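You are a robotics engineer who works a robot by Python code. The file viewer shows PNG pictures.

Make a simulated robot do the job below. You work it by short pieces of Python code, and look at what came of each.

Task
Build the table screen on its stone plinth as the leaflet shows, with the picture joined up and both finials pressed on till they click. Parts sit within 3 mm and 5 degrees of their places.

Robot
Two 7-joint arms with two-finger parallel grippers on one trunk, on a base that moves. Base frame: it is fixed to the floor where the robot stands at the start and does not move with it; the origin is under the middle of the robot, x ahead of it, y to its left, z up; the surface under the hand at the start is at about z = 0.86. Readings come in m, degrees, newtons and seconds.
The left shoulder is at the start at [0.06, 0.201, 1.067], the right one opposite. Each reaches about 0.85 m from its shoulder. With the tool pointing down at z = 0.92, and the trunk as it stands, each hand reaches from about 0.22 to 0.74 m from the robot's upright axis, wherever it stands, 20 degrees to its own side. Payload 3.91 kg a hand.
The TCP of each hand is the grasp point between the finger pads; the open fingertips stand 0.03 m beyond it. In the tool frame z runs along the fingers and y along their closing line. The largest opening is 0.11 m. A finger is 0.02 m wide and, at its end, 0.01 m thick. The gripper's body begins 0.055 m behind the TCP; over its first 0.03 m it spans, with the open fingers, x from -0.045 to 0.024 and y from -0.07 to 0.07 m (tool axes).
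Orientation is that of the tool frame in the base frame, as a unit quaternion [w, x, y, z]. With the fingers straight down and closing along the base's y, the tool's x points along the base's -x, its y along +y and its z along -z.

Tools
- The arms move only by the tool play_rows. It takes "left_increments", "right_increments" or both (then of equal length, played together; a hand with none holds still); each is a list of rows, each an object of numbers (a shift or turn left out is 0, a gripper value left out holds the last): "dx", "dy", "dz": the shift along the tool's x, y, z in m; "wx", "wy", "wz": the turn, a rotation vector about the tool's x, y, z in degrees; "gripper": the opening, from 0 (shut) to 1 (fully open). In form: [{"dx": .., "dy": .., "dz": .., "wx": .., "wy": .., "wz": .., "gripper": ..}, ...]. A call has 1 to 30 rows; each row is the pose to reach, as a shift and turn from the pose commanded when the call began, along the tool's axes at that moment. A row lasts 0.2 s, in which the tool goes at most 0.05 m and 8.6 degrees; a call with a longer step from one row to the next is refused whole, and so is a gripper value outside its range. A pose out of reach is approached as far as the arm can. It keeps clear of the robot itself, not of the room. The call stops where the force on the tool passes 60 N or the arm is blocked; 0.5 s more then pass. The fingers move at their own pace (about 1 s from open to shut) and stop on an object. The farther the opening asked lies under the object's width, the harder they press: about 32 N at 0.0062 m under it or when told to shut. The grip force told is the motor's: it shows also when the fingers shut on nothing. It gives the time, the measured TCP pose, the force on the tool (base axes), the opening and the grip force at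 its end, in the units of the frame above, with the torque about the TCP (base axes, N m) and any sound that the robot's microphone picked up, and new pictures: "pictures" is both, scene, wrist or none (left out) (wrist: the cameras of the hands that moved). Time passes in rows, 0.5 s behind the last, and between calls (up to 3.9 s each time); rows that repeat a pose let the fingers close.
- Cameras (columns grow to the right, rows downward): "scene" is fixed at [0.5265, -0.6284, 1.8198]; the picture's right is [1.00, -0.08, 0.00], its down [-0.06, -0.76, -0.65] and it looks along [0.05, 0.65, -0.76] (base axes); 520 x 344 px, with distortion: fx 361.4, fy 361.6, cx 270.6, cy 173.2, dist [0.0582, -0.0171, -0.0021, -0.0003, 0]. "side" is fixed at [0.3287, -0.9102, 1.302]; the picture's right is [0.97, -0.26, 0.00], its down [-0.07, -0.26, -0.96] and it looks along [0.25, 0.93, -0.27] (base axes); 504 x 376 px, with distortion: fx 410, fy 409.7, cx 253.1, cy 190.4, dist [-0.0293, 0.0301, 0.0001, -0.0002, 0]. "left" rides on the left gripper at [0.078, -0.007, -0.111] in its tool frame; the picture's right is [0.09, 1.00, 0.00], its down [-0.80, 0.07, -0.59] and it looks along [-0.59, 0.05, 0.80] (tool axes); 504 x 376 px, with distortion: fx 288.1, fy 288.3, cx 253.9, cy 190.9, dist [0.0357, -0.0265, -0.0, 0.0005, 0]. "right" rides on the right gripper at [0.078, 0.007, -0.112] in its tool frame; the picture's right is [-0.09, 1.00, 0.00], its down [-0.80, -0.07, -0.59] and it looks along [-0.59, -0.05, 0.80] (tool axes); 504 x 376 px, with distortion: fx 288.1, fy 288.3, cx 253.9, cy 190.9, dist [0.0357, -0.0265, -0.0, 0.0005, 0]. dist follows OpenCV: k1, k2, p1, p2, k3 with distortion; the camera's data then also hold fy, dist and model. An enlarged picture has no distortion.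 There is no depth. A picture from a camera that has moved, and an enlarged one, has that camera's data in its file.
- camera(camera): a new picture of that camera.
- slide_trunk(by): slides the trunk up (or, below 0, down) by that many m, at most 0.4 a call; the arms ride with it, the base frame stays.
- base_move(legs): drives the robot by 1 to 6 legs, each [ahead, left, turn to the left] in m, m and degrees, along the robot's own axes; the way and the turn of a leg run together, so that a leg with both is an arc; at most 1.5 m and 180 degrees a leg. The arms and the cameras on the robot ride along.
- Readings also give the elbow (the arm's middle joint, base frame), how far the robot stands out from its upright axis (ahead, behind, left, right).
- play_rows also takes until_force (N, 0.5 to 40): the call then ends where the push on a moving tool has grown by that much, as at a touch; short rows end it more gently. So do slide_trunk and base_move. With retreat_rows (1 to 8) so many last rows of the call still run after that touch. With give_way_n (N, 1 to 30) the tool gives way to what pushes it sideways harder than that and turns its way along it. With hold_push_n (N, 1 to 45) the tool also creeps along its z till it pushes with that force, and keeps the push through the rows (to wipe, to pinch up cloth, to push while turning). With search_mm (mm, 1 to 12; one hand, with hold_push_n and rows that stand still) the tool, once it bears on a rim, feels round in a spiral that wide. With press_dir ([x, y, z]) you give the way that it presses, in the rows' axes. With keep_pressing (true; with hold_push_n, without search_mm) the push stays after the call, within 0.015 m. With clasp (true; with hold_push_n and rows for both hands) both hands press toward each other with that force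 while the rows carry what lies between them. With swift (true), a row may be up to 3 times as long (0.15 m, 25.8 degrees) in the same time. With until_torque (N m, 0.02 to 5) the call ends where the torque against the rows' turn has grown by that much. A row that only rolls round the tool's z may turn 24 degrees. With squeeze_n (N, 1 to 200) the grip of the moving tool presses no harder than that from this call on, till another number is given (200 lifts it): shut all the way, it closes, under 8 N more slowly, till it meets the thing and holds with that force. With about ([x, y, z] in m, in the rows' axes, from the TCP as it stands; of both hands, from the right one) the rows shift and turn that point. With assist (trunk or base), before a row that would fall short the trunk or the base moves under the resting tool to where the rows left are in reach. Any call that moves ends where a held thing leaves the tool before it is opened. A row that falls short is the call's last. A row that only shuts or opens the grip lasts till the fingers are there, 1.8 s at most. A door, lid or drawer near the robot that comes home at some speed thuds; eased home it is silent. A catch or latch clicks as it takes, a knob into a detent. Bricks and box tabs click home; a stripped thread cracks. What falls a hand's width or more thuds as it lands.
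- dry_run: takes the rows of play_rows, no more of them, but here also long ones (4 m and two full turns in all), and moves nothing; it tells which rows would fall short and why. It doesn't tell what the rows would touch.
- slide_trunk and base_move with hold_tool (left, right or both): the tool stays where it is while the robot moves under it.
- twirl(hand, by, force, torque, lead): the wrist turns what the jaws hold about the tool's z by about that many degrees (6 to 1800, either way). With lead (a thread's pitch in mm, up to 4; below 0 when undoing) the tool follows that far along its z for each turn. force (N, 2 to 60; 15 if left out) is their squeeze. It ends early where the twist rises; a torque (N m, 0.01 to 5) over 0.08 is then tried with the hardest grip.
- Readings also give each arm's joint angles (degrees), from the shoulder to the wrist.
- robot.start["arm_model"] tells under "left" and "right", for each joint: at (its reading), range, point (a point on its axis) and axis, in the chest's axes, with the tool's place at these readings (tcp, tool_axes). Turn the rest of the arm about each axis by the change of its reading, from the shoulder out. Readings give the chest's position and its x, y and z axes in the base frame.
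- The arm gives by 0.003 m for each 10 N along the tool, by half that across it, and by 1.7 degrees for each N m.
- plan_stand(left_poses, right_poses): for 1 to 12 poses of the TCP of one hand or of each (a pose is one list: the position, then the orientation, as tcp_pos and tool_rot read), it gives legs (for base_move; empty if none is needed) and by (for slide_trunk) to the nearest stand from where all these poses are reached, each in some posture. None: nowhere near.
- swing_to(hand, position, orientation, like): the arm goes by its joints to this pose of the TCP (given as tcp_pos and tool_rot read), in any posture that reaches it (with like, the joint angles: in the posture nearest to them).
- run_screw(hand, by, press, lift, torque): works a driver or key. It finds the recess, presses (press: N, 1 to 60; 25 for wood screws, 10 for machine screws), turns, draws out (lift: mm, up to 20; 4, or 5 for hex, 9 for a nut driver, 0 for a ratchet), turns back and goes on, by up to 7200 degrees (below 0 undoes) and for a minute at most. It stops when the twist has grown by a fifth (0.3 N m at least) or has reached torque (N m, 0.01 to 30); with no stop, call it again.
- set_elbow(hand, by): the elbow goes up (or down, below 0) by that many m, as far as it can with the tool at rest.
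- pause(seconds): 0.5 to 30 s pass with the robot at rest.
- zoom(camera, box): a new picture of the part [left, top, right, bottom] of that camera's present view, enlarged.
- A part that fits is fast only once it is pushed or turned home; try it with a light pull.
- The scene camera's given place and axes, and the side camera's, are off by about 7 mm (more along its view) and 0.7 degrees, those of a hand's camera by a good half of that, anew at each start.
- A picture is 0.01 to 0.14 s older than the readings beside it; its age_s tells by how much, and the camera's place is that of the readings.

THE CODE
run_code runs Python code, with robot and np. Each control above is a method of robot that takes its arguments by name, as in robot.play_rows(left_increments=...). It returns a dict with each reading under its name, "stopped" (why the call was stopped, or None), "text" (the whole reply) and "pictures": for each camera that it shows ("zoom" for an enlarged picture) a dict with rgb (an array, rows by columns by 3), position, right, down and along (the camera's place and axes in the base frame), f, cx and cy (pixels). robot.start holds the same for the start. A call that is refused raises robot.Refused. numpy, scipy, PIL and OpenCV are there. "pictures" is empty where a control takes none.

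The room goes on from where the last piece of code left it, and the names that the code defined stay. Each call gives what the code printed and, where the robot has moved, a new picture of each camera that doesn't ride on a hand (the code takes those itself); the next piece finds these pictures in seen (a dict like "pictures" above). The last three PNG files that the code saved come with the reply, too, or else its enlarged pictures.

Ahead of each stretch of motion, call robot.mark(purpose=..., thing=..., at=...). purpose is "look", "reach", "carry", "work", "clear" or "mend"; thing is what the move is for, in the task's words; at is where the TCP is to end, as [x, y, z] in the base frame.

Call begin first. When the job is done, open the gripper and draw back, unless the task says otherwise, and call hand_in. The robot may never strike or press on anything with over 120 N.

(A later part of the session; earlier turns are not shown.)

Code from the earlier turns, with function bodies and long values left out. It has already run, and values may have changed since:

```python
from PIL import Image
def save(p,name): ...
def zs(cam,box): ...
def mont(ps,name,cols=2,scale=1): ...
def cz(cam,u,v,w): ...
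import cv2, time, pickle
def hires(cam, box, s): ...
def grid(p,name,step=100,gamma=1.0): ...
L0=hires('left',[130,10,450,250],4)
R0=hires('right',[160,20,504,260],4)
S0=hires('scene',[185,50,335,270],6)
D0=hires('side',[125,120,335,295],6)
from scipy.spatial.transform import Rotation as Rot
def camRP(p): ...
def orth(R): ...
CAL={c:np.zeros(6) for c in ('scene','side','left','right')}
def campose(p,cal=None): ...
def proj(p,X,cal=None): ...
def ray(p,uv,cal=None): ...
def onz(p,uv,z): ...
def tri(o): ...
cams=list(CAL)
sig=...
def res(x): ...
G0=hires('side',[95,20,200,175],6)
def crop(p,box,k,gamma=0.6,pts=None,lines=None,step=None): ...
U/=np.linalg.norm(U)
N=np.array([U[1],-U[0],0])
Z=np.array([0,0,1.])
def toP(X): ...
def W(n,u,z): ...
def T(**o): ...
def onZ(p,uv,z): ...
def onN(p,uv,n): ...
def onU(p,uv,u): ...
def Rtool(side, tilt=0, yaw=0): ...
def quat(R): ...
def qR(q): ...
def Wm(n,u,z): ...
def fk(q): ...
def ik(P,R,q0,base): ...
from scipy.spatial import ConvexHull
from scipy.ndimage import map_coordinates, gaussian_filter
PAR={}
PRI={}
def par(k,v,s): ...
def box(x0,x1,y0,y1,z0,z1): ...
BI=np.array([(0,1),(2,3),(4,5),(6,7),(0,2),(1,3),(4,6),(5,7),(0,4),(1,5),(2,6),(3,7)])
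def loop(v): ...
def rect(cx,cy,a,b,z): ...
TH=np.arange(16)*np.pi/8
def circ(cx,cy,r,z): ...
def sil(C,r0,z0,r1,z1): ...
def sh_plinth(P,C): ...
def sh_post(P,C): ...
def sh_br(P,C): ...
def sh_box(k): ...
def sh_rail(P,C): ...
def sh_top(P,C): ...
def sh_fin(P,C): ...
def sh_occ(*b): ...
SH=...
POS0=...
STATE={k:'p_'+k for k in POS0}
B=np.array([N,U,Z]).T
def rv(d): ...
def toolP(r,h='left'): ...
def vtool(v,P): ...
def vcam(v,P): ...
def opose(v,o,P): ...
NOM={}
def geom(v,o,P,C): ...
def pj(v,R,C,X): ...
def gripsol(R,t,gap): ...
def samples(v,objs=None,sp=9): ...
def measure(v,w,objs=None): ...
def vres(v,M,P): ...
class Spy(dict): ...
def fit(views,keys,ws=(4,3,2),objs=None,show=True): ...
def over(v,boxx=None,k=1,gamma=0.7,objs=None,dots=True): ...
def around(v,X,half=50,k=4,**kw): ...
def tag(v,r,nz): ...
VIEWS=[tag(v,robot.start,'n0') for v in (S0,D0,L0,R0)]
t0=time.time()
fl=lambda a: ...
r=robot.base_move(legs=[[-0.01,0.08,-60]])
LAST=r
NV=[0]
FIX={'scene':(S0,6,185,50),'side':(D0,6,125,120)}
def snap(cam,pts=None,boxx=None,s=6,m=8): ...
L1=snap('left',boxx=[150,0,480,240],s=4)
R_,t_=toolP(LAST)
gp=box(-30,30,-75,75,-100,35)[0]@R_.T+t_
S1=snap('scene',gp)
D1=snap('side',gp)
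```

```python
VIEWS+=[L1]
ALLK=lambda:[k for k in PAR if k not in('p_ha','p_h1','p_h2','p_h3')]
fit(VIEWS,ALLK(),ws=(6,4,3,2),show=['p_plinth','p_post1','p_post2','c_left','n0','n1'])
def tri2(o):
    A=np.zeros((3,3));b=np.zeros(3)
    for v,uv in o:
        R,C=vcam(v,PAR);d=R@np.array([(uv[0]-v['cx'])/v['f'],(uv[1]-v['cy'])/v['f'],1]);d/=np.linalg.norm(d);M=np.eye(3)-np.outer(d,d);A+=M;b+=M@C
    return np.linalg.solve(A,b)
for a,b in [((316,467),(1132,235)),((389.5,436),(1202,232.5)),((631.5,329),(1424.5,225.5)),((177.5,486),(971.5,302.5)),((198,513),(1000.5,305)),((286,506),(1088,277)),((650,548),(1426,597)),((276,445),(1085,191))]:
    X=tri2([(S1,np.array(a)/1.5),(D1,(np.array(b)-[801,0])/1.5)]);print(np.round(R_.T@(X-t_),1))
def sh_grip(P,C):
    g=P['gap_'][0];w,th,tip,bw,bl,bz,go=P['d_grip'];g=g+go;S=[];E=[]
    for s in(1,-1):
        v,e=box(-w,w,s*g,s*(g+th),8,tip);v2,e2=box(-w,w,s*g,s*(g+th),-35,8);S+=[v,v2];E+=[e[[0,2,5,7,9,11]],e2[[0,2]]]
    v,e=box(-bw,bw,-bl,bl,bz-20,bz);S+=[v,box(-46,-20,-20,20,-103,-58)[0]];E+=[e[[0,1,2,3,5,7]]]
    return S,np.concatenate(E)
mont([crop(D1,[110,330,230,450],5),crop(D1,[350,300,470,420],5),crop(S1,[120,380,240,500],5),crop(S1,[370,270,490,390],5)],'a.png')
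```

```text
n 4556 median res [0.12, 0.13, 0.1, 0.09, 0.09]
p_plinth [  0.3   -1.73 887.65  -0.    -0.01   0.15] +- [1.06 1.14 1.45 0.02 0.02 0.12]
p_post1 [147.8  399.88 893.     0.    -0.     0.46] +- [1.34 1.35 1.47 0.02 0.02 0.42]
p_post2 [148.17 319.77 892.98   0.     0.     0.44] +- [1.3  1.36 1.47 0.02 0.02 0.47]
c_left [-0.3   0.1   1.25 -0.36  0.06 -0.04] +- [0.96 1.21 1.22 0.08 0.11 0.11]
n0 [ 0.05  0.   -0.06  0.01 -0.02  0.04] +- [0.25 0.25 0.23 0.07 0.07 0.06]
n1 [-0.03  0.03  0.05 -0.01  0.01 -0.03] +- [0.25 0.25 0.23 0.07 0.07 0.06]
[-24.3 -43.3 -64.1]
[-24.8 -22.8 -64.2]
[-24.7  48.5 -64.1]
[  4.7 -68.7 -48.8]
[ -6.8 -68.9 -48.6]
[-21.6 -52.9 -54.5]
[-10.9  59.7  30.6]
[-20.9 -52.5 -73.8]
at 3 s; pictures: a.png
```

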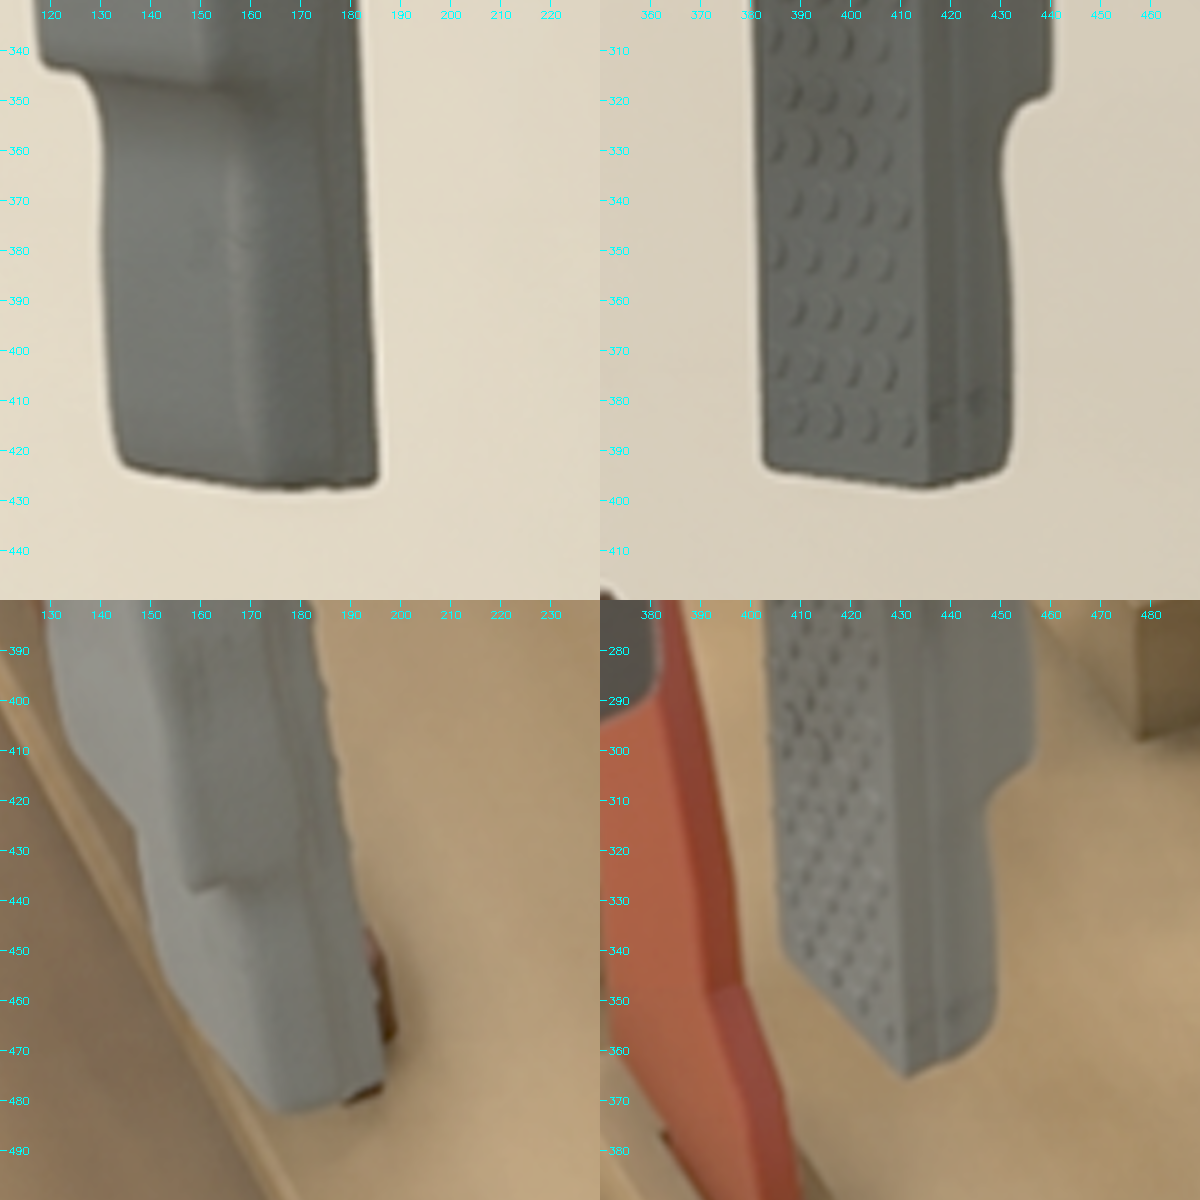

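```python
CUR={}
def sh_grip(P,C):
    v=CUR['v'];g=v['grips'][0][2]*500;w,th,tip,bw,bl,bz,go=P['d_grip'];g=g+go+P['o'+v['nz']][0];S=[];E=[]
    for s in(1,-1):
        vv,e=box(-w,w,s*g,s*(g+4),-35,tip);S+=[vv,box(-w+1,w-1,s*(g+3),s*(g+th),-35,tip-1)[0],box(-w+1,w-1,s*(g+3),s*(g+14),-55,0)[0]];E+=[e[[0,2,9]]]
    vv,e=box(-bw,bw,-bl,bl,bz-20,bz);S+=[vv,box(-46,-20,-20,20,-103,-58)[0],box(-bw,bw,-bl,bl,-105,bz-20)[0]]
    if v['cam']!='left':E+=[e[[0,1,2,3,5,7]]]
    return S,np.concatenate(E)
def geom(v,o,P,C):
    CUR['v']=v
    R,t=opose(v,o,P);s,e=SH[o](P,R.T@(C-t));return s,e@R.T+t,R,t
SH['grip']=sh_grip;par('g_grip',np.zeros(6),1e-3);par('d_grip',[10,10,30,22,55.5,-55,0.5],[.5,.1,.3,2,2,.5,1])
STATE['grip']='g_grip'
import inspect
def gripsol(R,t,gap):
    g=gap*500
    return [box(*b)[0]@R.T+t for b in [(-11.5,11.5,g-.5,g+12,-5,31.5),(-11.5,11.5,-g-12,-g+.5,-5,31.5),(-12,12,g-.5,g+18,-60,5),(-12,12,-g-18,-g+.5,-60,5),(-24,24,-60,60,-110,-53),(-47,-20,-22,22,-110,-55),(-40,40,-42,42,-250,-100)]]
_samples=samples
def samples(v,objs=None,sp=9):
    oo=[o for o in v['state'] if o!='grip' and (not objs or o in objs) and o not in v.get('skip',())]
    out=_samples(v,oo,sp) if oo else {}
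    if 'grip' in v['state'] and (not objs or 'grip' in objs):
        g=v['grips'];v['grips']=[];out.update(_samples(v,['grip'],sp*(3 if v['cam']=='left' else 1)));v['grips']=g
    return out
def tag(v,r,nz):
    if nz not in PAR: par(nz,np.zeros(6),[.3]*3+[.08]*3)
    if 'o'+nz not in PAR: par('o'+nz,[0],.5)
    v['nz']=nz;v['tool']=toolP(r);v['state']=dict(STATE);v['grips']=[(*toolP(r,h),r[h+'_finger_gap']) for h in('left','right')];v['q']=r['left_joint angles'];return v
for v in (L1,S1,D1): tag(v,LAST,'n1')
tag(L0,robot.start,'n0')
L1b=snap('left',boxx=[40,115,180,240],s=4)
tag(G0,robot.start,'n0')
VIEWS=[S0,D0,L0,R0,L1,S1,D1,L1b,G0]
mont([over(L1b,k=1),over(L1,[760,560,1320,960]),over(S1),over(D1)],'a.png')
```

```text
Traceback (most recent call last):
  File "code15", line 23, in samples
    g=v['grips'];v['grips']=[];out.update(_samples(v,['grip'],sp*(3 if v['cam']=='left' else 1)));v['grips']=g
                                          ~~~~~~~~^^^^^^^^^^^^^^^^^^^^^^^^^^^^^^^^^^^^^^^^^^^^^^
  File "code11", line 84, in samples
    s,e,Ro,t=geom(v,o,PAR,C);E[o]=e
             ~~~~^^^^^^^^^^^
  File "code15", line 11, in geom
    R,t=opose(v,o,P);s,e=SH[o](P,R.T@(C-t));return s,e@R.T+t,R,t
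                         ~~~~~^^^^^^^^^^^^^
  File "code15", line 3, in sh_grip
    v=CUR['v'];g=v['grips'][0][2]*500;w,th,tip,bw,bl,bz,go=P['d_grip'];g=g+go+P['o'+v['nz']][0];S=[];E=[]
                 ~~~~~~~~~~^^^
IndexError: list index out of range
at 3 s; pictures: 120_zoom.png, 121_zoom.png, 122_zoom.png
```

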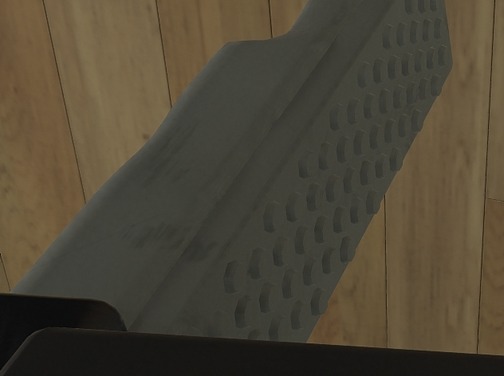

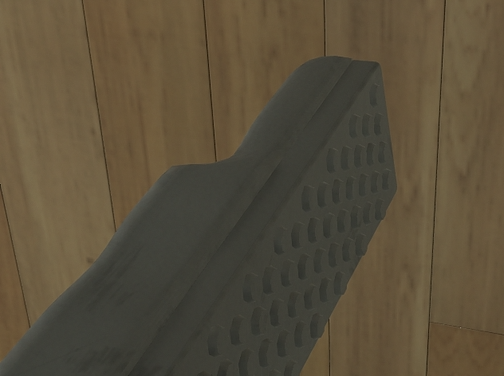

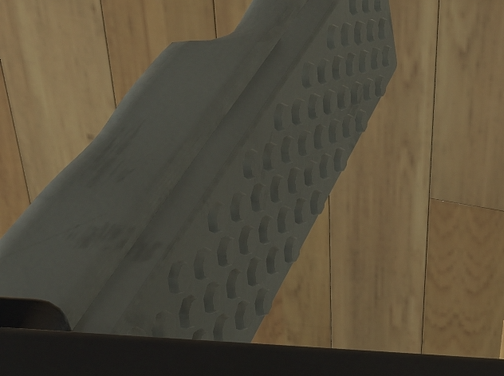

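```python
def sh_grip(P,C):
    v=CUR['v'];g=v['gap']*500;w,th,tip,bw,bl,bz,go=P['d_grip'];g=g+go+P['o'+v['nz']][0];S=[];E=[]
    for s in(1,-1):
        vv,e=box(-w,w,s*g,s*(g+4),-35,tip);S+=[vv,box(-w+1,w-1,s*(g+3),s*(g+th),-35,tip-1)[0],box(-w+1,w-1,s*(g+3),s*(g+14),-55,0)[0]];E+=[e[[0,2,9]]]
    vv,e=box(-bw,bw,-bl,bl,bz-20,bz);S+=[vv,box(-46,-20,-20,20,-103,-58)[0],box(-bw,bw,-bl,bl,-105,bz-20)[0]]
    if v['cam']!='left':E+=[e[[0,1,2,3,5,7]]]
    return S,np.concatenate(E)
def tag(v,r,nz):
    if nz not in PAR: par(nz,np.zeros(6),[.3]*3+[.08]*3)
    if 'o'+nz not in PAR: par('o'+nz,[0],.5)
    v['nz']=nz;v['tool']=toolP(r);v['state']=dict(STATE);v['grips']=[(*toolP(r,h),r[h+'_finger_gap']) for h in('left','right')];v['q']=r['left_joint angles'];v['gap']=r['left_finger_gap'];return v
for v in (L1,S1,D1,L1b): tag(v,LAST,'n1')
tag(L0,robot.start,'n0');tag(G0,robot.start,'n0')
mont([over(L1b,k=1),over(L1,[760,560,1320,960]),over(S1),over(D1),over(G0,[50,280,330,620],1.7)],'a.png',3)
```

```text
Traceback (most recent call last):
  File "code15", line 23, in samples
    g=v['grips'];v['grips']=[];out.update(_samples(v,['grip'],sp*(3 if v['cam']=='left' else 1)));v['grips']=g
                                          ~~~~~~~~^^^^^^^^^^^^^^^^^^^^^^^^^^^^^^^^^^^^^^^^^^^^^^
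  File "code11", line 84, in samples
    s,e,Ro,t=geom(v,o,PAR,C);E[o]=e
             ~~~~^^^^^^^^^^^
  File "code15", line 11, in geom
    R,t=opose(v,o,P);s,e=SH[o](P,R.T@(C-t));return s,e@R.T+t,R,t
                         ~~~~~^^^^^^^^^^^^^
  File "code15", line 3, in sh_grip
    v=CUR['v'];g=v['grips'][0][2]*500;w,th,tip,bw,bl,bz,go=P['d_grip'];g=g+go+P['o'+v['nz']][0];S=[];E=[]
                 ~~~~~~~~~~^^^
IndexError: list index out of range
at 3 s; pictures: none, as the robot has not moved
```

```python
SH['grip']=sh_grip;tag(L1b,LAST,'n1')
mont([over(L1b,k=1),over(L1,[760,560,1320,960]),over(S1),over(D1),over(G0,[50,280,330,620],1.7)],'a.png',3)
```

```text
at 3 s; pictures: a.png
```

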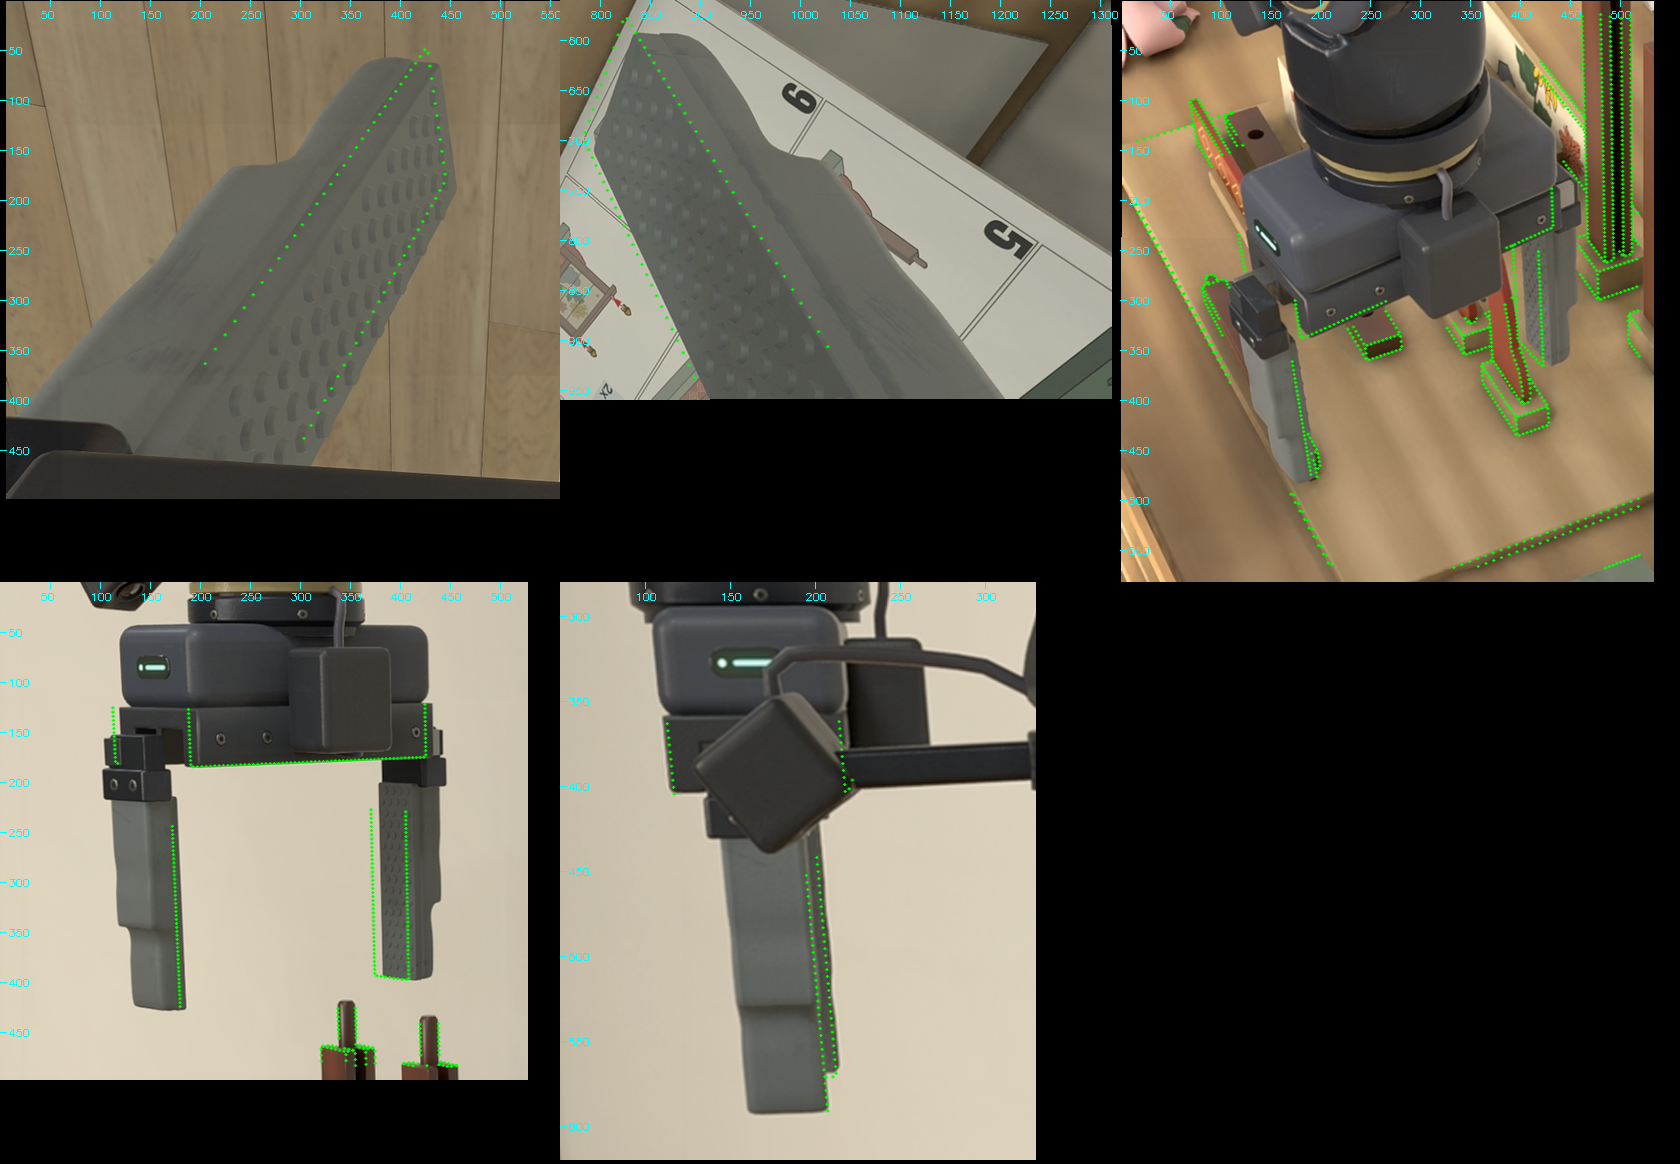

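```python
for k,v in dict(t_a=(10,-55.6,30),t_b=(-10,-55.6,30),t_c=(10,55.6,30),t_d=(-10,55.6,30)).items(): par(k,v,0.15)
L1b['pts']=dict(t_a=(438,64),t_b=(456,189));L1['pts']=dict(t_c=(836,592),t_d=(793,708))
D1['pts']=dict(t_b=(185.5,427),t_d=(416,397),t_c=(382.5,393.5));S1['pts']=dict(t_b=(197,477),t_d=(431,365.5),t_c=(406.5,340))
sh=['p_plinth','p_post1','p_post2','c_left','c_scene','c_side','n0','n1','d_grip','d_plinth']
fit(VIEWS,ALLK(),ws=(10,4,3),objs=[o for o in SH if o!='grip'],show=sh+['t_a','t_b','t_c','t_d'])
for v in VIEWS:
    if 'pts' in v: print(vres(v,{},PAR)*.5);v.pop('pts')
fit(VIEWS,ALLK(),ws=(5,4,3,2),show=sh)
mont([over(L1b,k=1),over(L1,[760,560,1320,960]),over(S1),over(D1),over(G0,[50,280,330,620],1.7)],'a.png',3)
```

```text
n 5873 median res [0.15, 0.18, 0.13, 0.12, 0.09, 0.19, 0.33, 0.16, None]
p_plinth [ -2.6   -0.19 889.18  -0.01  -0.01   0.2 ] +- [0.35 0.41 0.43 0.02 0.02 0.06]
p_post1 [144.64 401.07 893.35   0.    -0.     9.27] +- [0.42 0.44 1.95 0.02 0.02 0.19]
p_post2 [144.72 320.54 893.39  -0.01  -0.     8.39] +- [0.4  0.43 1.95 0.02 0.02 0.21]
c_left [-1.71 -2.36  1.13 -0.44  0.04 -0.08] +- [0.22 0.22 0.22 0.06 0.07 0.06]
c_scene [-9.85 -2.44  0.78 -0.34 -0.59 -0.41] +- [0.8  0.55 1.16 0.03 0.04 0.05]
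c_side [-1.55 -3.63 -2.31 -0.56 -0.24  0.38] +- [1.05 0.52 1.26 0.02 0.06 0.02]
n0 [ 0.11  0.08 -0.07  0.04 -0.03  0.05] +- [0.24 0.24 0.22 0.06 0.06 0.05]
n1 [-0.02 -0.05  0.04 -0.04  0.02 -0.04] +- [0.24 0.24 0.22 0.06 0.06 0.06]
d_grip [ 10.   10.   30.   22.   55.5 -55.    0.5] +- [0.5 0.1 0.3 2.  2.  0.5]
d_plinth [ 99.43 318.93  27.36  99.63  14.53  12.52 132.57   6.76  18.89] +- [0.13 0.35 0.13 0.12 0.14 0.14]
t_a [  9.95 -55.64  29.96] +- [0.13 0.11 0.14]
t_b [ -9.98 -55.66  30.06] +- [0.14 0.11 0.13]
t_c [ 9.97 55.71 30.02] +- [0.12 0.12 0.13]
t_d [-9.99 55.63 29.96] +- [0.14 0.11 0.14]
[-0.1178 -0.0041  0.015   5.7255]
[ 0.0196 -0.0734 -0.6016  1.6572 -1.5239 -0.0315]
[ 1.2182 -0.5271  0.0207  0.4657 -0.5021 -0.2618]
[ 0.0667 -0.0902  0.0373  5.6183]
n 6033 median res [0.15, 0.17, 0.11, 0.11, 0.09, 0.18, 0.13, 0.08, 0.64]
p_plinth [ -2.85  -0.97 889.52  -0.01  -0.01   0.14] +- [0.32 0.4  0.51 0.02 0.02 0.05]
p_post1 [144.99 400.64 893.71   0.     0.     9.24] +- [0.41 0.39 1.96 0.02 0.02 0.2 ]
p_post2 [144.92 319.95 893.75  -0.    -0.     8.39] +- [0.39 0.38 1.96 0.02 0.02 0.24]
c_left [-1.35 -1.85  0.45 -0.45 -0.06 -0.11] +- [0.19 0.28 0.34 0.06 0.06 0.05]
c_scene [-10.48  -1.94  -1.02  -0.33  -0.55  -0.37] +- [0.7  0.57 1.29 0.03 0.03 0.04]
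c_side [-1.72 -3.67 -3.47 -0.56 -0.21  0.4 ] +- [0.89 0.58 1.31 0.02 0.05 0.02]
n0 [-0.04  0.13 -0.13  0.11 -0.04  0.  ] +- [0.24 0.24 0.22 0.05 0.05 0.05]
n1 [ 0.12 -0.1   0.09 -0.08  0.04 -0.08] +- [0.23 0.24 0.22 0.06 0.04 0.05]
d_grip [  9.65  10.    29.97  22.13  55.46 -54.83   0.68] +- [0.1  0.1  0.26 0.17 0.14 0.3 ]
d_plinth [ 99.5  319.25  27.37  99.74  14.53  12.56 132.71   6.77  18.92] +- [0.14 0.39 0.13 0.14 0.14 0.14]
at 3 s; pictures: a.png
```

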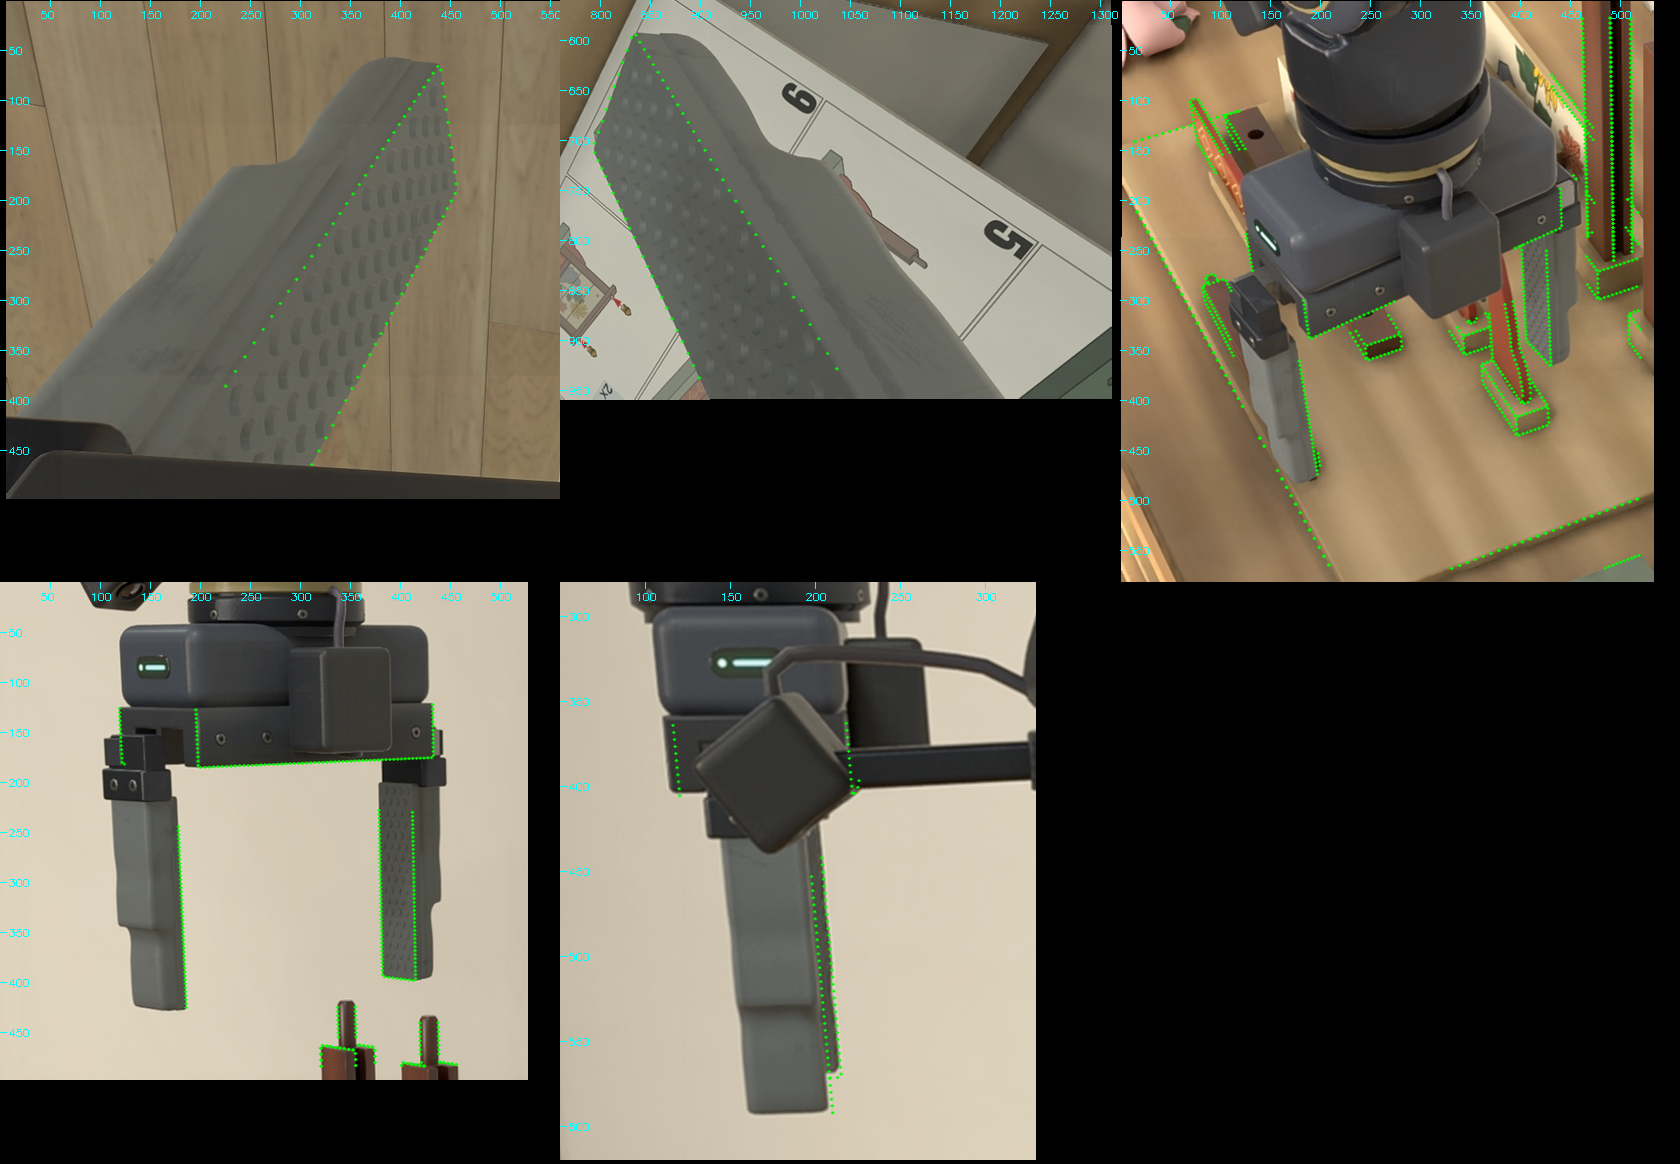

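```python
shift=PAR['p_top'][:3]-PRI['p_top'][0][:3];print(shift)
for k in PAR:
    if k.startswith('d_') and k not in('d_grip','d_plinth','d_tray'): PAR[k]=PRI[k][0].copy()
    if k.startswith('p_') and k not in('p_plinth','p_tray'): PAR[k]=PRI[k][0].copy();PAR[k][:3]+=shift
PRI['n0']=(np.zeros(6),np.array([3,3,1,.2,.2,.3]))
for v in (S1,D1,G0,L1b): v['skip']=[o for o in SH if o!='grip']
fit(VIEWS,ALLK(),ws=(4,3,3,2,2),show=[k for k in ALLK() if k[0] in 'dpcn'])
Image.fromarray(over(D0,[60,40,860,720],1.5)).save('a.png')
```

```text
[-2.8712 -3.2055  3.0463]
n 5470 median res [0.13, 0.14, 0.1, 0.11, 0.08, 0.12, 0.07, 0.15, 0.49]
d_plinth [ 99.9  320.46  27.46 100.13  14.59  12.61 133.22   6.79  18.98] +- [0.21 0.64 0.14 0.21 0.14 0.14]
d_post [ 19.24  25.67 203.59   7.01  11.5    4.91  26.    13.    11.5   22.  ] +- [0.09 0.13 0.44 0.09 1.   0.1 ]
d_br [  5.24  99.97 -35.5  -17.5   13.  ] +- [0.1  0.37 1.   1.   3.  ]
d_bro [-43.7    0.   -45.82  11.48 -41.62  26.24 -31.43  36.07 -31.67  46.45 -25.1   71.4  -16.24  92.1   -8.37 100.  ] +- [0.31 1.   0.28 0.71 0.4  0.6 ]
d_apron [  5.25 186.49  35.59] +- [0.07 0.46 0.39]
d_s1 [  5.45 185.88  45.31] +- [0.12 0.42 0.42]
d_s2 [  5.37 186.05  53.16] +- [0.15 0.42 0.55]
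d_s3 [  5.31 186.21  49.49] +- [0.08 0.43 0.31]
d_rail [ 15.3  170.64  14.28   5.77 186.3 ] +- [0.08 0.51 0.23 0.21 0.51]
d_top [ 23.88 260.02  12.56 100.11   5.59] +- [0.12 0.56 0.15 0.23 0.08]
d_fin [ 9.4  14.   11.49 18.09 32.  ] +- [0.15 1.5  0.19 0.29 1.5 ]
d_hp [35.08 36.02 23.91] +- [0.23 0.26 0.25]
d_hb [21.3  51.89 16.1 ] +- [0.21 0.24 0.22]
d_tray [301.89 460.34   0.  ] +- [0.6  0.91 0.07]
p_plinth [ -2.4   -0.77 888.18  -0.01  -0.     0.2 ] +- [0.38 0.43 0.74 0.02 0.02 0.09]
p_post1 [144.75 400.98 893.39   0.    -0.     0.21] +- [0.8  0.86 0.77 0.02 0.02 0.28]
p_post2 [145.19 320.88 893.35   0.     0.     0.18] +- [0.72 0.75 0.76 0.02 0.02 0.28]
p_br1 [ 39.34 426.72 885.35  -0.     0.08   0.43] +- [0.75 0.85 0.78 0.02 0.13 0.27]
p_br2 [ 39.78 346.61 885.33  -0.     0.05   0.45] +- [0.66 0.72 0.77 0.02 0.14 0.28]
p_apron [-49.38 560.28 869.5   -0.     0.55   0.26] +- [0.88 1.08 0.84 0.02 0.32 0.1 ]
p_s1 [ 93.89 561.12 869.59   0.    -0.08   0.38] +- [0.97 1.11 0.87 0.02 0.32 0.1 ]
p_s2 [168.88 561.42 869.88   0.     0.07   0.3 ] +- [1.06 1.15 0.95 0.02 0.4  0.11]
p_s3 [ 16.8  560.71 869.44   0.    -0.     0.33] +- [0.91 1.09 0.83 0.02 0.26 0.1 ]
p_rail [-95.14 407.66 870.26  -0.    -0.    -0.54] +- [0.64 0.81 0.82 0.02 0.02 0.1 ]
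p_top [-16.75 526.84 869.61  -0.    -0.     0.24] +- [0.83 1.02 0.8  0.02 0.02 0.09]
p_fin1 [156.65 244.92 869.05  -0.    -0.     0.  ] +- [0.71 0.69 0.81 0.02 0.02 2.  ]
p_fin2 [129.18 524.79 869.02   0.    -0.    -0.  ] +- [1.02 1.22 0.91 0.02 0.02 2.  ]
p_hp1 [144.97 400.92 869.06   0.     0.    -0.21] +- [0.84 0.89 0.83 0.02 0.02 0.67]
p_hp2 [145.35 320.88 869.04   0.     0.     0.44] +- [0.75 0.76 0.82 0.02 0.02 0.42]
p_hb1 [ 39.75 400.52 869.     0.     0.     0.16] +- [0.72 0.82 0.82 0.02 0.02 0.34]
p_hb2 [ 40.09 320.37 869.11   0.     0.     0.24] +- [0.62 0.7  0.82 0.02 0.02 0.29]
p_tray [ 38.52 445.54 868.07   0.01   0.     0.27] +- [0.75 0.89 0.79 0.02 0.02 0.09]
c_scene [-9.53 -1.46 -3.83 -0.31 -0.59 -0.42] +- [1.07 0.61 1.85 0.03 0.06 0.07]
c_side [-0.48 -3.16 -6.55 -0.56 -0.27  0.39] +- [1.46 0.64 1.92 0.02 0.08 0.03]
c_left [-1.38 -1.56 -0.23 -0.42 -0.06 -0.17] +- [0.23 0.31 0.43 0.08 0.07 0.07]
c_right [-2.55 -1.76 -0.03 -0.01  0.05 -0.33] +- [0.63 0.83 0.52 0.09 0.07 0.07]
n0 [-0.74  1.8  -0.34  0.15 -0.07  0.02] +- [0.71 0.87 0.45 0.07 0.07 0.08]
n1 [ 0.09  0.   -0.   -0.06  0.   -0.06] +- [0.25 0.25 0.24 0.07 0.05 0.07]
d_grip [  9.75  10.    30.03  22.25  55.6  -55.03   0.87] +- [0.1  0.1  0.26 0.17 0.17 0.32]
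at 3 s; pictures: a.png
```

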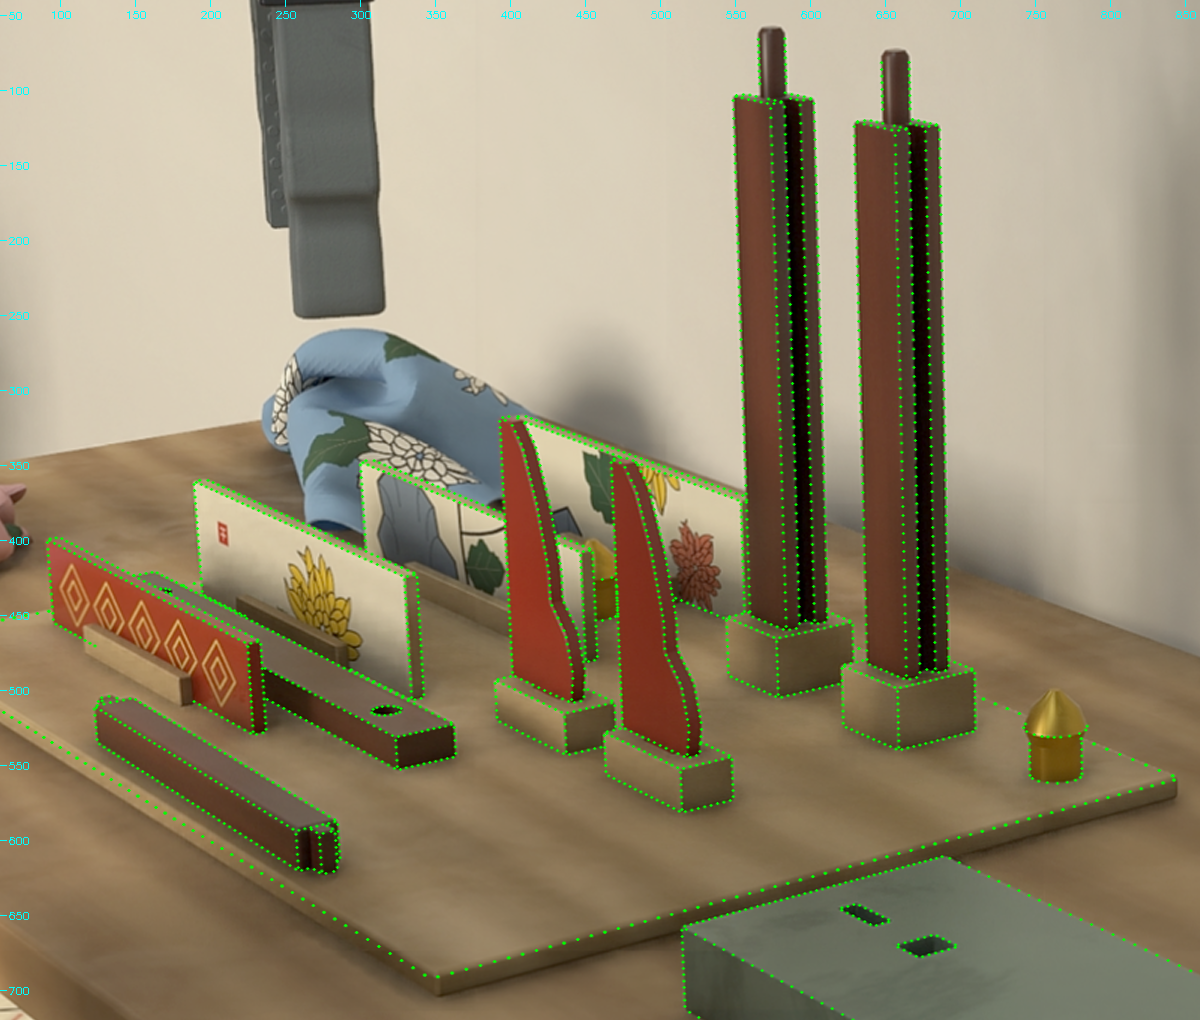

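```python
from scipy.spatial.transform import Slerp
for v in VIEWS: v['state'].pop('tray',None)
STATE.pop('tray',None)
def RT(side,tilt=0,yaw=0.2): return B.T@Rtool(side,tilt,yaw)
def here():
    # best estimate of the true tool pose (plinth frame, mm)
    R,t=toolP(LAST);d=PAR.get('n%d'%NV[0],np.zeros(6));return rv(d[3:])@R,t+d[:3]
def mkrows(poses,grips=None):
    R0,t0=here();rows=[]
    for i,(R,t) in enumerate(poses):
        d=R0.T@(t-t0)/1000;w=np.degrees(Rot.from_matrix(R0.T@R).as_rotvec())
        row=dict(zip(('dx','dy','dz','wx','wy','wz'),fl(np.r_[d,w])))
        if grips is not None and grips[i] is not None: row['gripper']=float(np.clip(grips[i],0,1))
        rows.append(row)
    return rows
def plan(wps,vmax=42,wmax=8.0,rad=30,nmin=2):
    # wps: list of (R,t); corners rounded; eased start and stop
    R0,t0=here();Rs=[R0]+[w[0] for w in wps];ts=np.array([t0]+[np.array(w[1],float) for w in wps])
    seg=[max(np.linalg.norm(ts[i+1]-ts[i])/vmax,np.degrees(Rot.from_matrix(Rs[i].T@Rs[i+1]).magnitude())/wmax,1e-3) for i in range(len(wps))]
    s=np.r_[0,np.cumsum(seg)];sl=Slerp(s,Rot.from_matrix(Rs));S=s[-1]
    lin=lambda x:np.array([np.interp(x,s,ts[:,k]) for k in range(3)])
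    def pos(x):
        for i in range(1,len(s)-1):
            a=min(seg[i-1]/2,seg[i-1]*rad/max(np.linalg.norm(ts[i]-ts[i-1]),1e-6));b=min(seg[i]/2,seg[i]*rad/max(np.linalg.norm(ts[i+1]-ts[i]),1e-6))
            if s[i]-a<x<s[i]+b:
                uu=np.linspace(0,1,50);u=np.interp(x,(1-uu)**2*(s[i]-a)+2*uu*(1-uu)*s[i]+uu**2*(s[i]+b),uu)
                return (1-u)**2*lin(s[i]-a)+2*u*(1-u)*ts[i]+u*u*lin(s[i]+b)
        return lin(x)
    n=max(nmin,int(np.ceil(S)))
    while True:
        w=np.minimum(1,np.minimum(np.arange(n)+.8,np.arange(n)[::-1]+.6)/2.4)
        if w.sum()>=S: break
        n+=1
    xs=np.minimum(np.cumsum(w)/w.sum()*S,S)
    return [(sl(x).as_matrix(),pos(x)) for x in xs]
def rep(r):
    R,t=toolP(r);ex=[l for l in r['text'].split('\n') if not l.startswith(('left_','right_','t:','trunk','robot x','stands','chest'))]
    print('t',r['t'],'tcp',np.round(t,1),'F',np.round(B.T@r['left_force'],1),'Tq',np.round(B.T@r['left_ft_torque'],2),'gap',r['left_finger_gap'],'gf',r['left_grip_force'],'q',r['left_joint angles'],'stopped',r['stopped'],ex)
def play(rows,**kw):
    global LAST
    LAST=robot.play_rows(left_increments=rows,**kw);NV[0]+=1;rep(LAST);return LAST
def go(wps,grip=None,dry=False,pk={},gfrom=0,**kw):
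    ps=plan(wps,**pk);rows=mkrows(ps,[None if (grip is None or i<gfrom) else grip/110 for i in range(len(ps))])
    if dry: print(len(rows),robot.dry_run(left_increments=rows)['text']);return
    return play(rows,**kw)
def mark(p,th,t): robot.mark(purpose=p,thing=th,at=fl(Wm(*t)))
P2=PAR['p_post2']
wp=[(RT(1,0,94),(15,180,1215)),(RT(-1,0,-12),(P2[0],P2[1],1195)),(RT(-1),(P2[0],P2[1],1137))]
go(wp,grip=45,dry=True)
base=[0.0319,0.0716,-59.3,1.0671];q=np.array([60,0,20,80,0,80,130.])
for p,sd,tl in [((0,-100,1110),-1,0),((0,-145,930),-1,22),((40,315,930),-1,22)]:
    q,e=ik(Wm(*p),Rtool(sd,tl),q,base);print(p,np.round(q),round(e,2))
```

```text
24 every row is in reach
(0, -100, 1110) [ 33.  15.  17.  78. -24.  82. 157.] 0.0
(0, -145, 930) [ 23.  45.   3.  67. -30.  84. 163.] 0.0
(40, 315, 930) [ 56.   6. -28. 119. -34.  41. 116.] 0.0
at 3 s; pictures: scene, side
```

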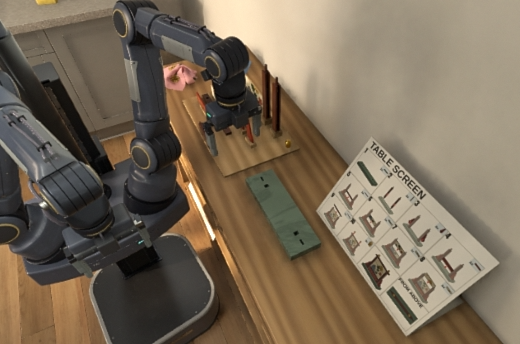

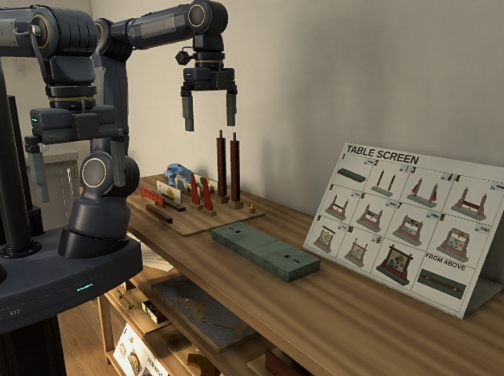

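```python
mark('reach','first post',(P2[0],P2[1],1085))
go([(RT(1),(P2[0],P2[1],1200)),(RT(1),(P2[0],P2[1],1137))],grip=45)
def look(extra=(),hand=[150,0,360,240],hs=3,ext=110):
    R_,t_=toolP(LAST);g=LAST['left_finger_gap']*500
    gp=np.r_[box(-25,25,-60,60,-80,-50)[0]@R_.T+t_,box(-12,12,-g-15,g+15,0,35)[0]@R_.T+t_,np.array(extra,float).reshape(-1,3)]
    vs=[snap('scene',gp),snap('side',gp)]
    if hand: vs.append(snap('left',boxx=hand,s=hs))
    return vs
vs=look([(P2[0],P2[1],1050)])
def row(ims,name):
    H=max(i.shape[0] for i in ims);Image.fromarray(np.concatenate([np.pad(i,((0,H-i.shape[0]),(0,4),(0,0))) for i in ims],1)).save(name)
row([over(v,k=k) for v,k in zip(vs,(1.3,1.3,1))],'a.png')
```

```text
t 6.7 tcp [ 142.8  320.8 1135.7] F [ 0.5 -0.9  0. ] Tq [ 0.02 -0.01  0.  ] gap 0.0452 gf 0.2 q [35.2, 5.6, -66.4, 74.3, 8.7, 83.5, -107.5] stopped None ["left joints allow a turn about the tool's z of: [60.0, -310.0]"]
at 7 s; pictures: scene, side, a.png
```

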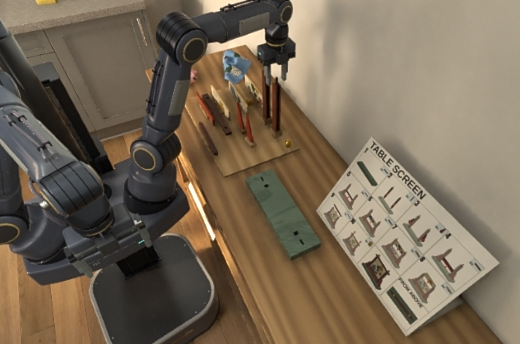

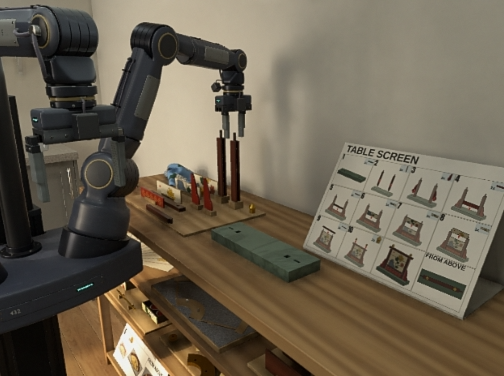

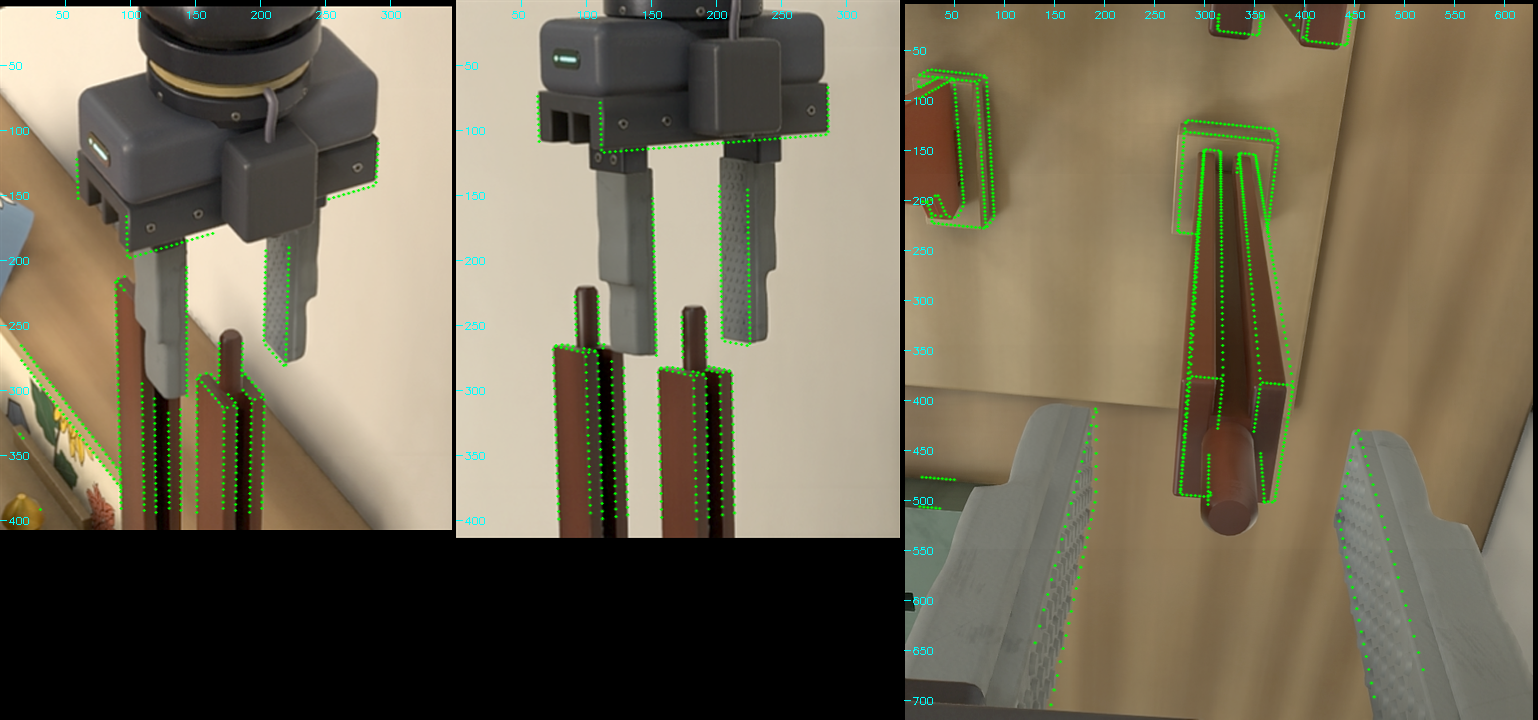

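```python
def tag(v,r,nz):
    if nz not in PAR: par(nz,np.zeros(6),[.8]*3+[.2]*3)
    if 'o'+nz not in PAR: par('o'+nz,[0],.5)
    v['nz']=nz;v['tool']=toolP(r);v['state']=dict(STATE);v['grips']=[(*toolP(r,h),r[h+'_finger_gap']) for h in('left','right')];v['q']=r['left_joint angles'];v['gap']=r['left_finger_gap']
    if v['cam']=='left':
        Rt,tt=v['tool'];v['rel']=(Rt.T@B.T@orth(camRP(v)[0]),Rt.T@(toP(v['position'])*1000-tt))
    return v
for v in (L0,L1,L1b,vs[2]):
    Rt,tt=v['tool'];print(np.degrees(Rot.from_matrix(Rt.T@B.T@orth(camRP(v)[0])).as_rotvec()),Rt.T@(toP(v['position'])*1000-tt))
for k in('n1','n2'): PRI[k]=(np.zeros(6),np.array([.8]*3+[.2]*3))
nz=lambda:'n%d'%NV[0]
fit(vs,[nz(),'o'+nz()],ws=(7,5,3,2))
VIEWS+=vs
ALLK=lambda:[k for k in PAR if k not in('p_ha','p_h1','p_h2','p_h3','p_tray','d_tray') and not k.startswith('t_')]
fit(VIEWS,ALLK(),ws=(4,3,2),show=sh+['n2','d_post'])
row([over(v,k=k) for v,k in zip(vs,(1.3,1.3,1))],'a.png')
def ang(R,Rn): return np.round(np.degrees(Rot.from_matrix(R@Rn.T).as_rotvec()),2)
print(here()[1],ang(here()[0],RT(1)))
```

```text
[-29.4157 -26.8569  81.984 ] [  79.6105   -5.2646 -111.8895]
[-29.5993 -26.857   81.8036] [  78.4455   -6.145  -110.5164]
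[-29.5993 -26.857   81.8036] [  78.4455   -6.145  -110.5164]
[-29.4532 -27.1212  81.8353] [  78.7119   -6.2901 -111.3105]
n 750 median res [0.19, 0.12, 0.2]
n2 [ 0.83  0.85  0.84  0.09 -0.26  0.15] +- [0.04 0.07 0.12 0.03 0.02 0.05]
on2 [0.06] +- [0.09]
n 5381 median res [0.13, 0.13, 0.11, 0.12, 0.09, 0.16, 0.07, 0.33, 0.39, 0.16, 0.15, 0.19]
p_plinth [ -2.63  -0.97 888.21  -0.    -0.     0.17] +- [0.61 0.65 0.73 0.02 0.02 0.09]
p_post1 [144.51 400.06 893.42   0.     0.     0.32] +- [0.68 0.68 0.75 0.02 0.02 0.22]
p_post2 [144.86 320.02 893.41   0.     0.     0.16] +- [0.63 0.63 0.74 0.02 0.02 0.17]
c_left [-1.64 -1.37  0.3  -0.36  0.04 -0.2 ] +- [0.21 0.3  0.38 0.09 0.07 0.07]
c_scene [-9.61 -1.21 -2.06 -0.31 -0.59 -0.38] +- [1.36 0.95 1.9  0.04 0.06 0.07]
c_side [-0.86 -2.81 -5.   -0.56 -0.25  0.41] +- [1.75 0.83 2.03 0.03 0.08 0.03]
n0 [-0.61  1.    0.02  0.07 -0.04 -0.09] +- [0.75 0.82 0.57 0.08 0.08 0.1 ]
n1 [ 0.19 -0.13 -0.63 -0.12  0.06 -0.17] +- [0.6  0.61 0.5  0.09 0.06 0.1 ]
d_grip [  9.83  10.    29.99  22.22  55.46 -54.97   0.79] +- [0.1  0.1  0.26 0.17 0.15 0.31]
d_plinth [ 99.69 319.76  27.44  99.91  14.56  12.59 132.97   6.79  18.95] +- [0.19 0.56 0.14 0.19 0.14 0.14]
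n2 [ 0.71  0.32  0.49 -0.01 -0.15  0.06] +- [0.62 0.62 0.5  0.09 0.06 0.11]
d_post [ 19.39  25.44 203.21   7.02  11.5    4.91  26.    13.    11.5   22.  ] +- [0.07 0.11 0.39 0.07 1.   0.07]
[ 143.5378  321.1001 1136.1948] [ 0.22 -0.28  0.43]
at 7 s; pictures: a.png
```

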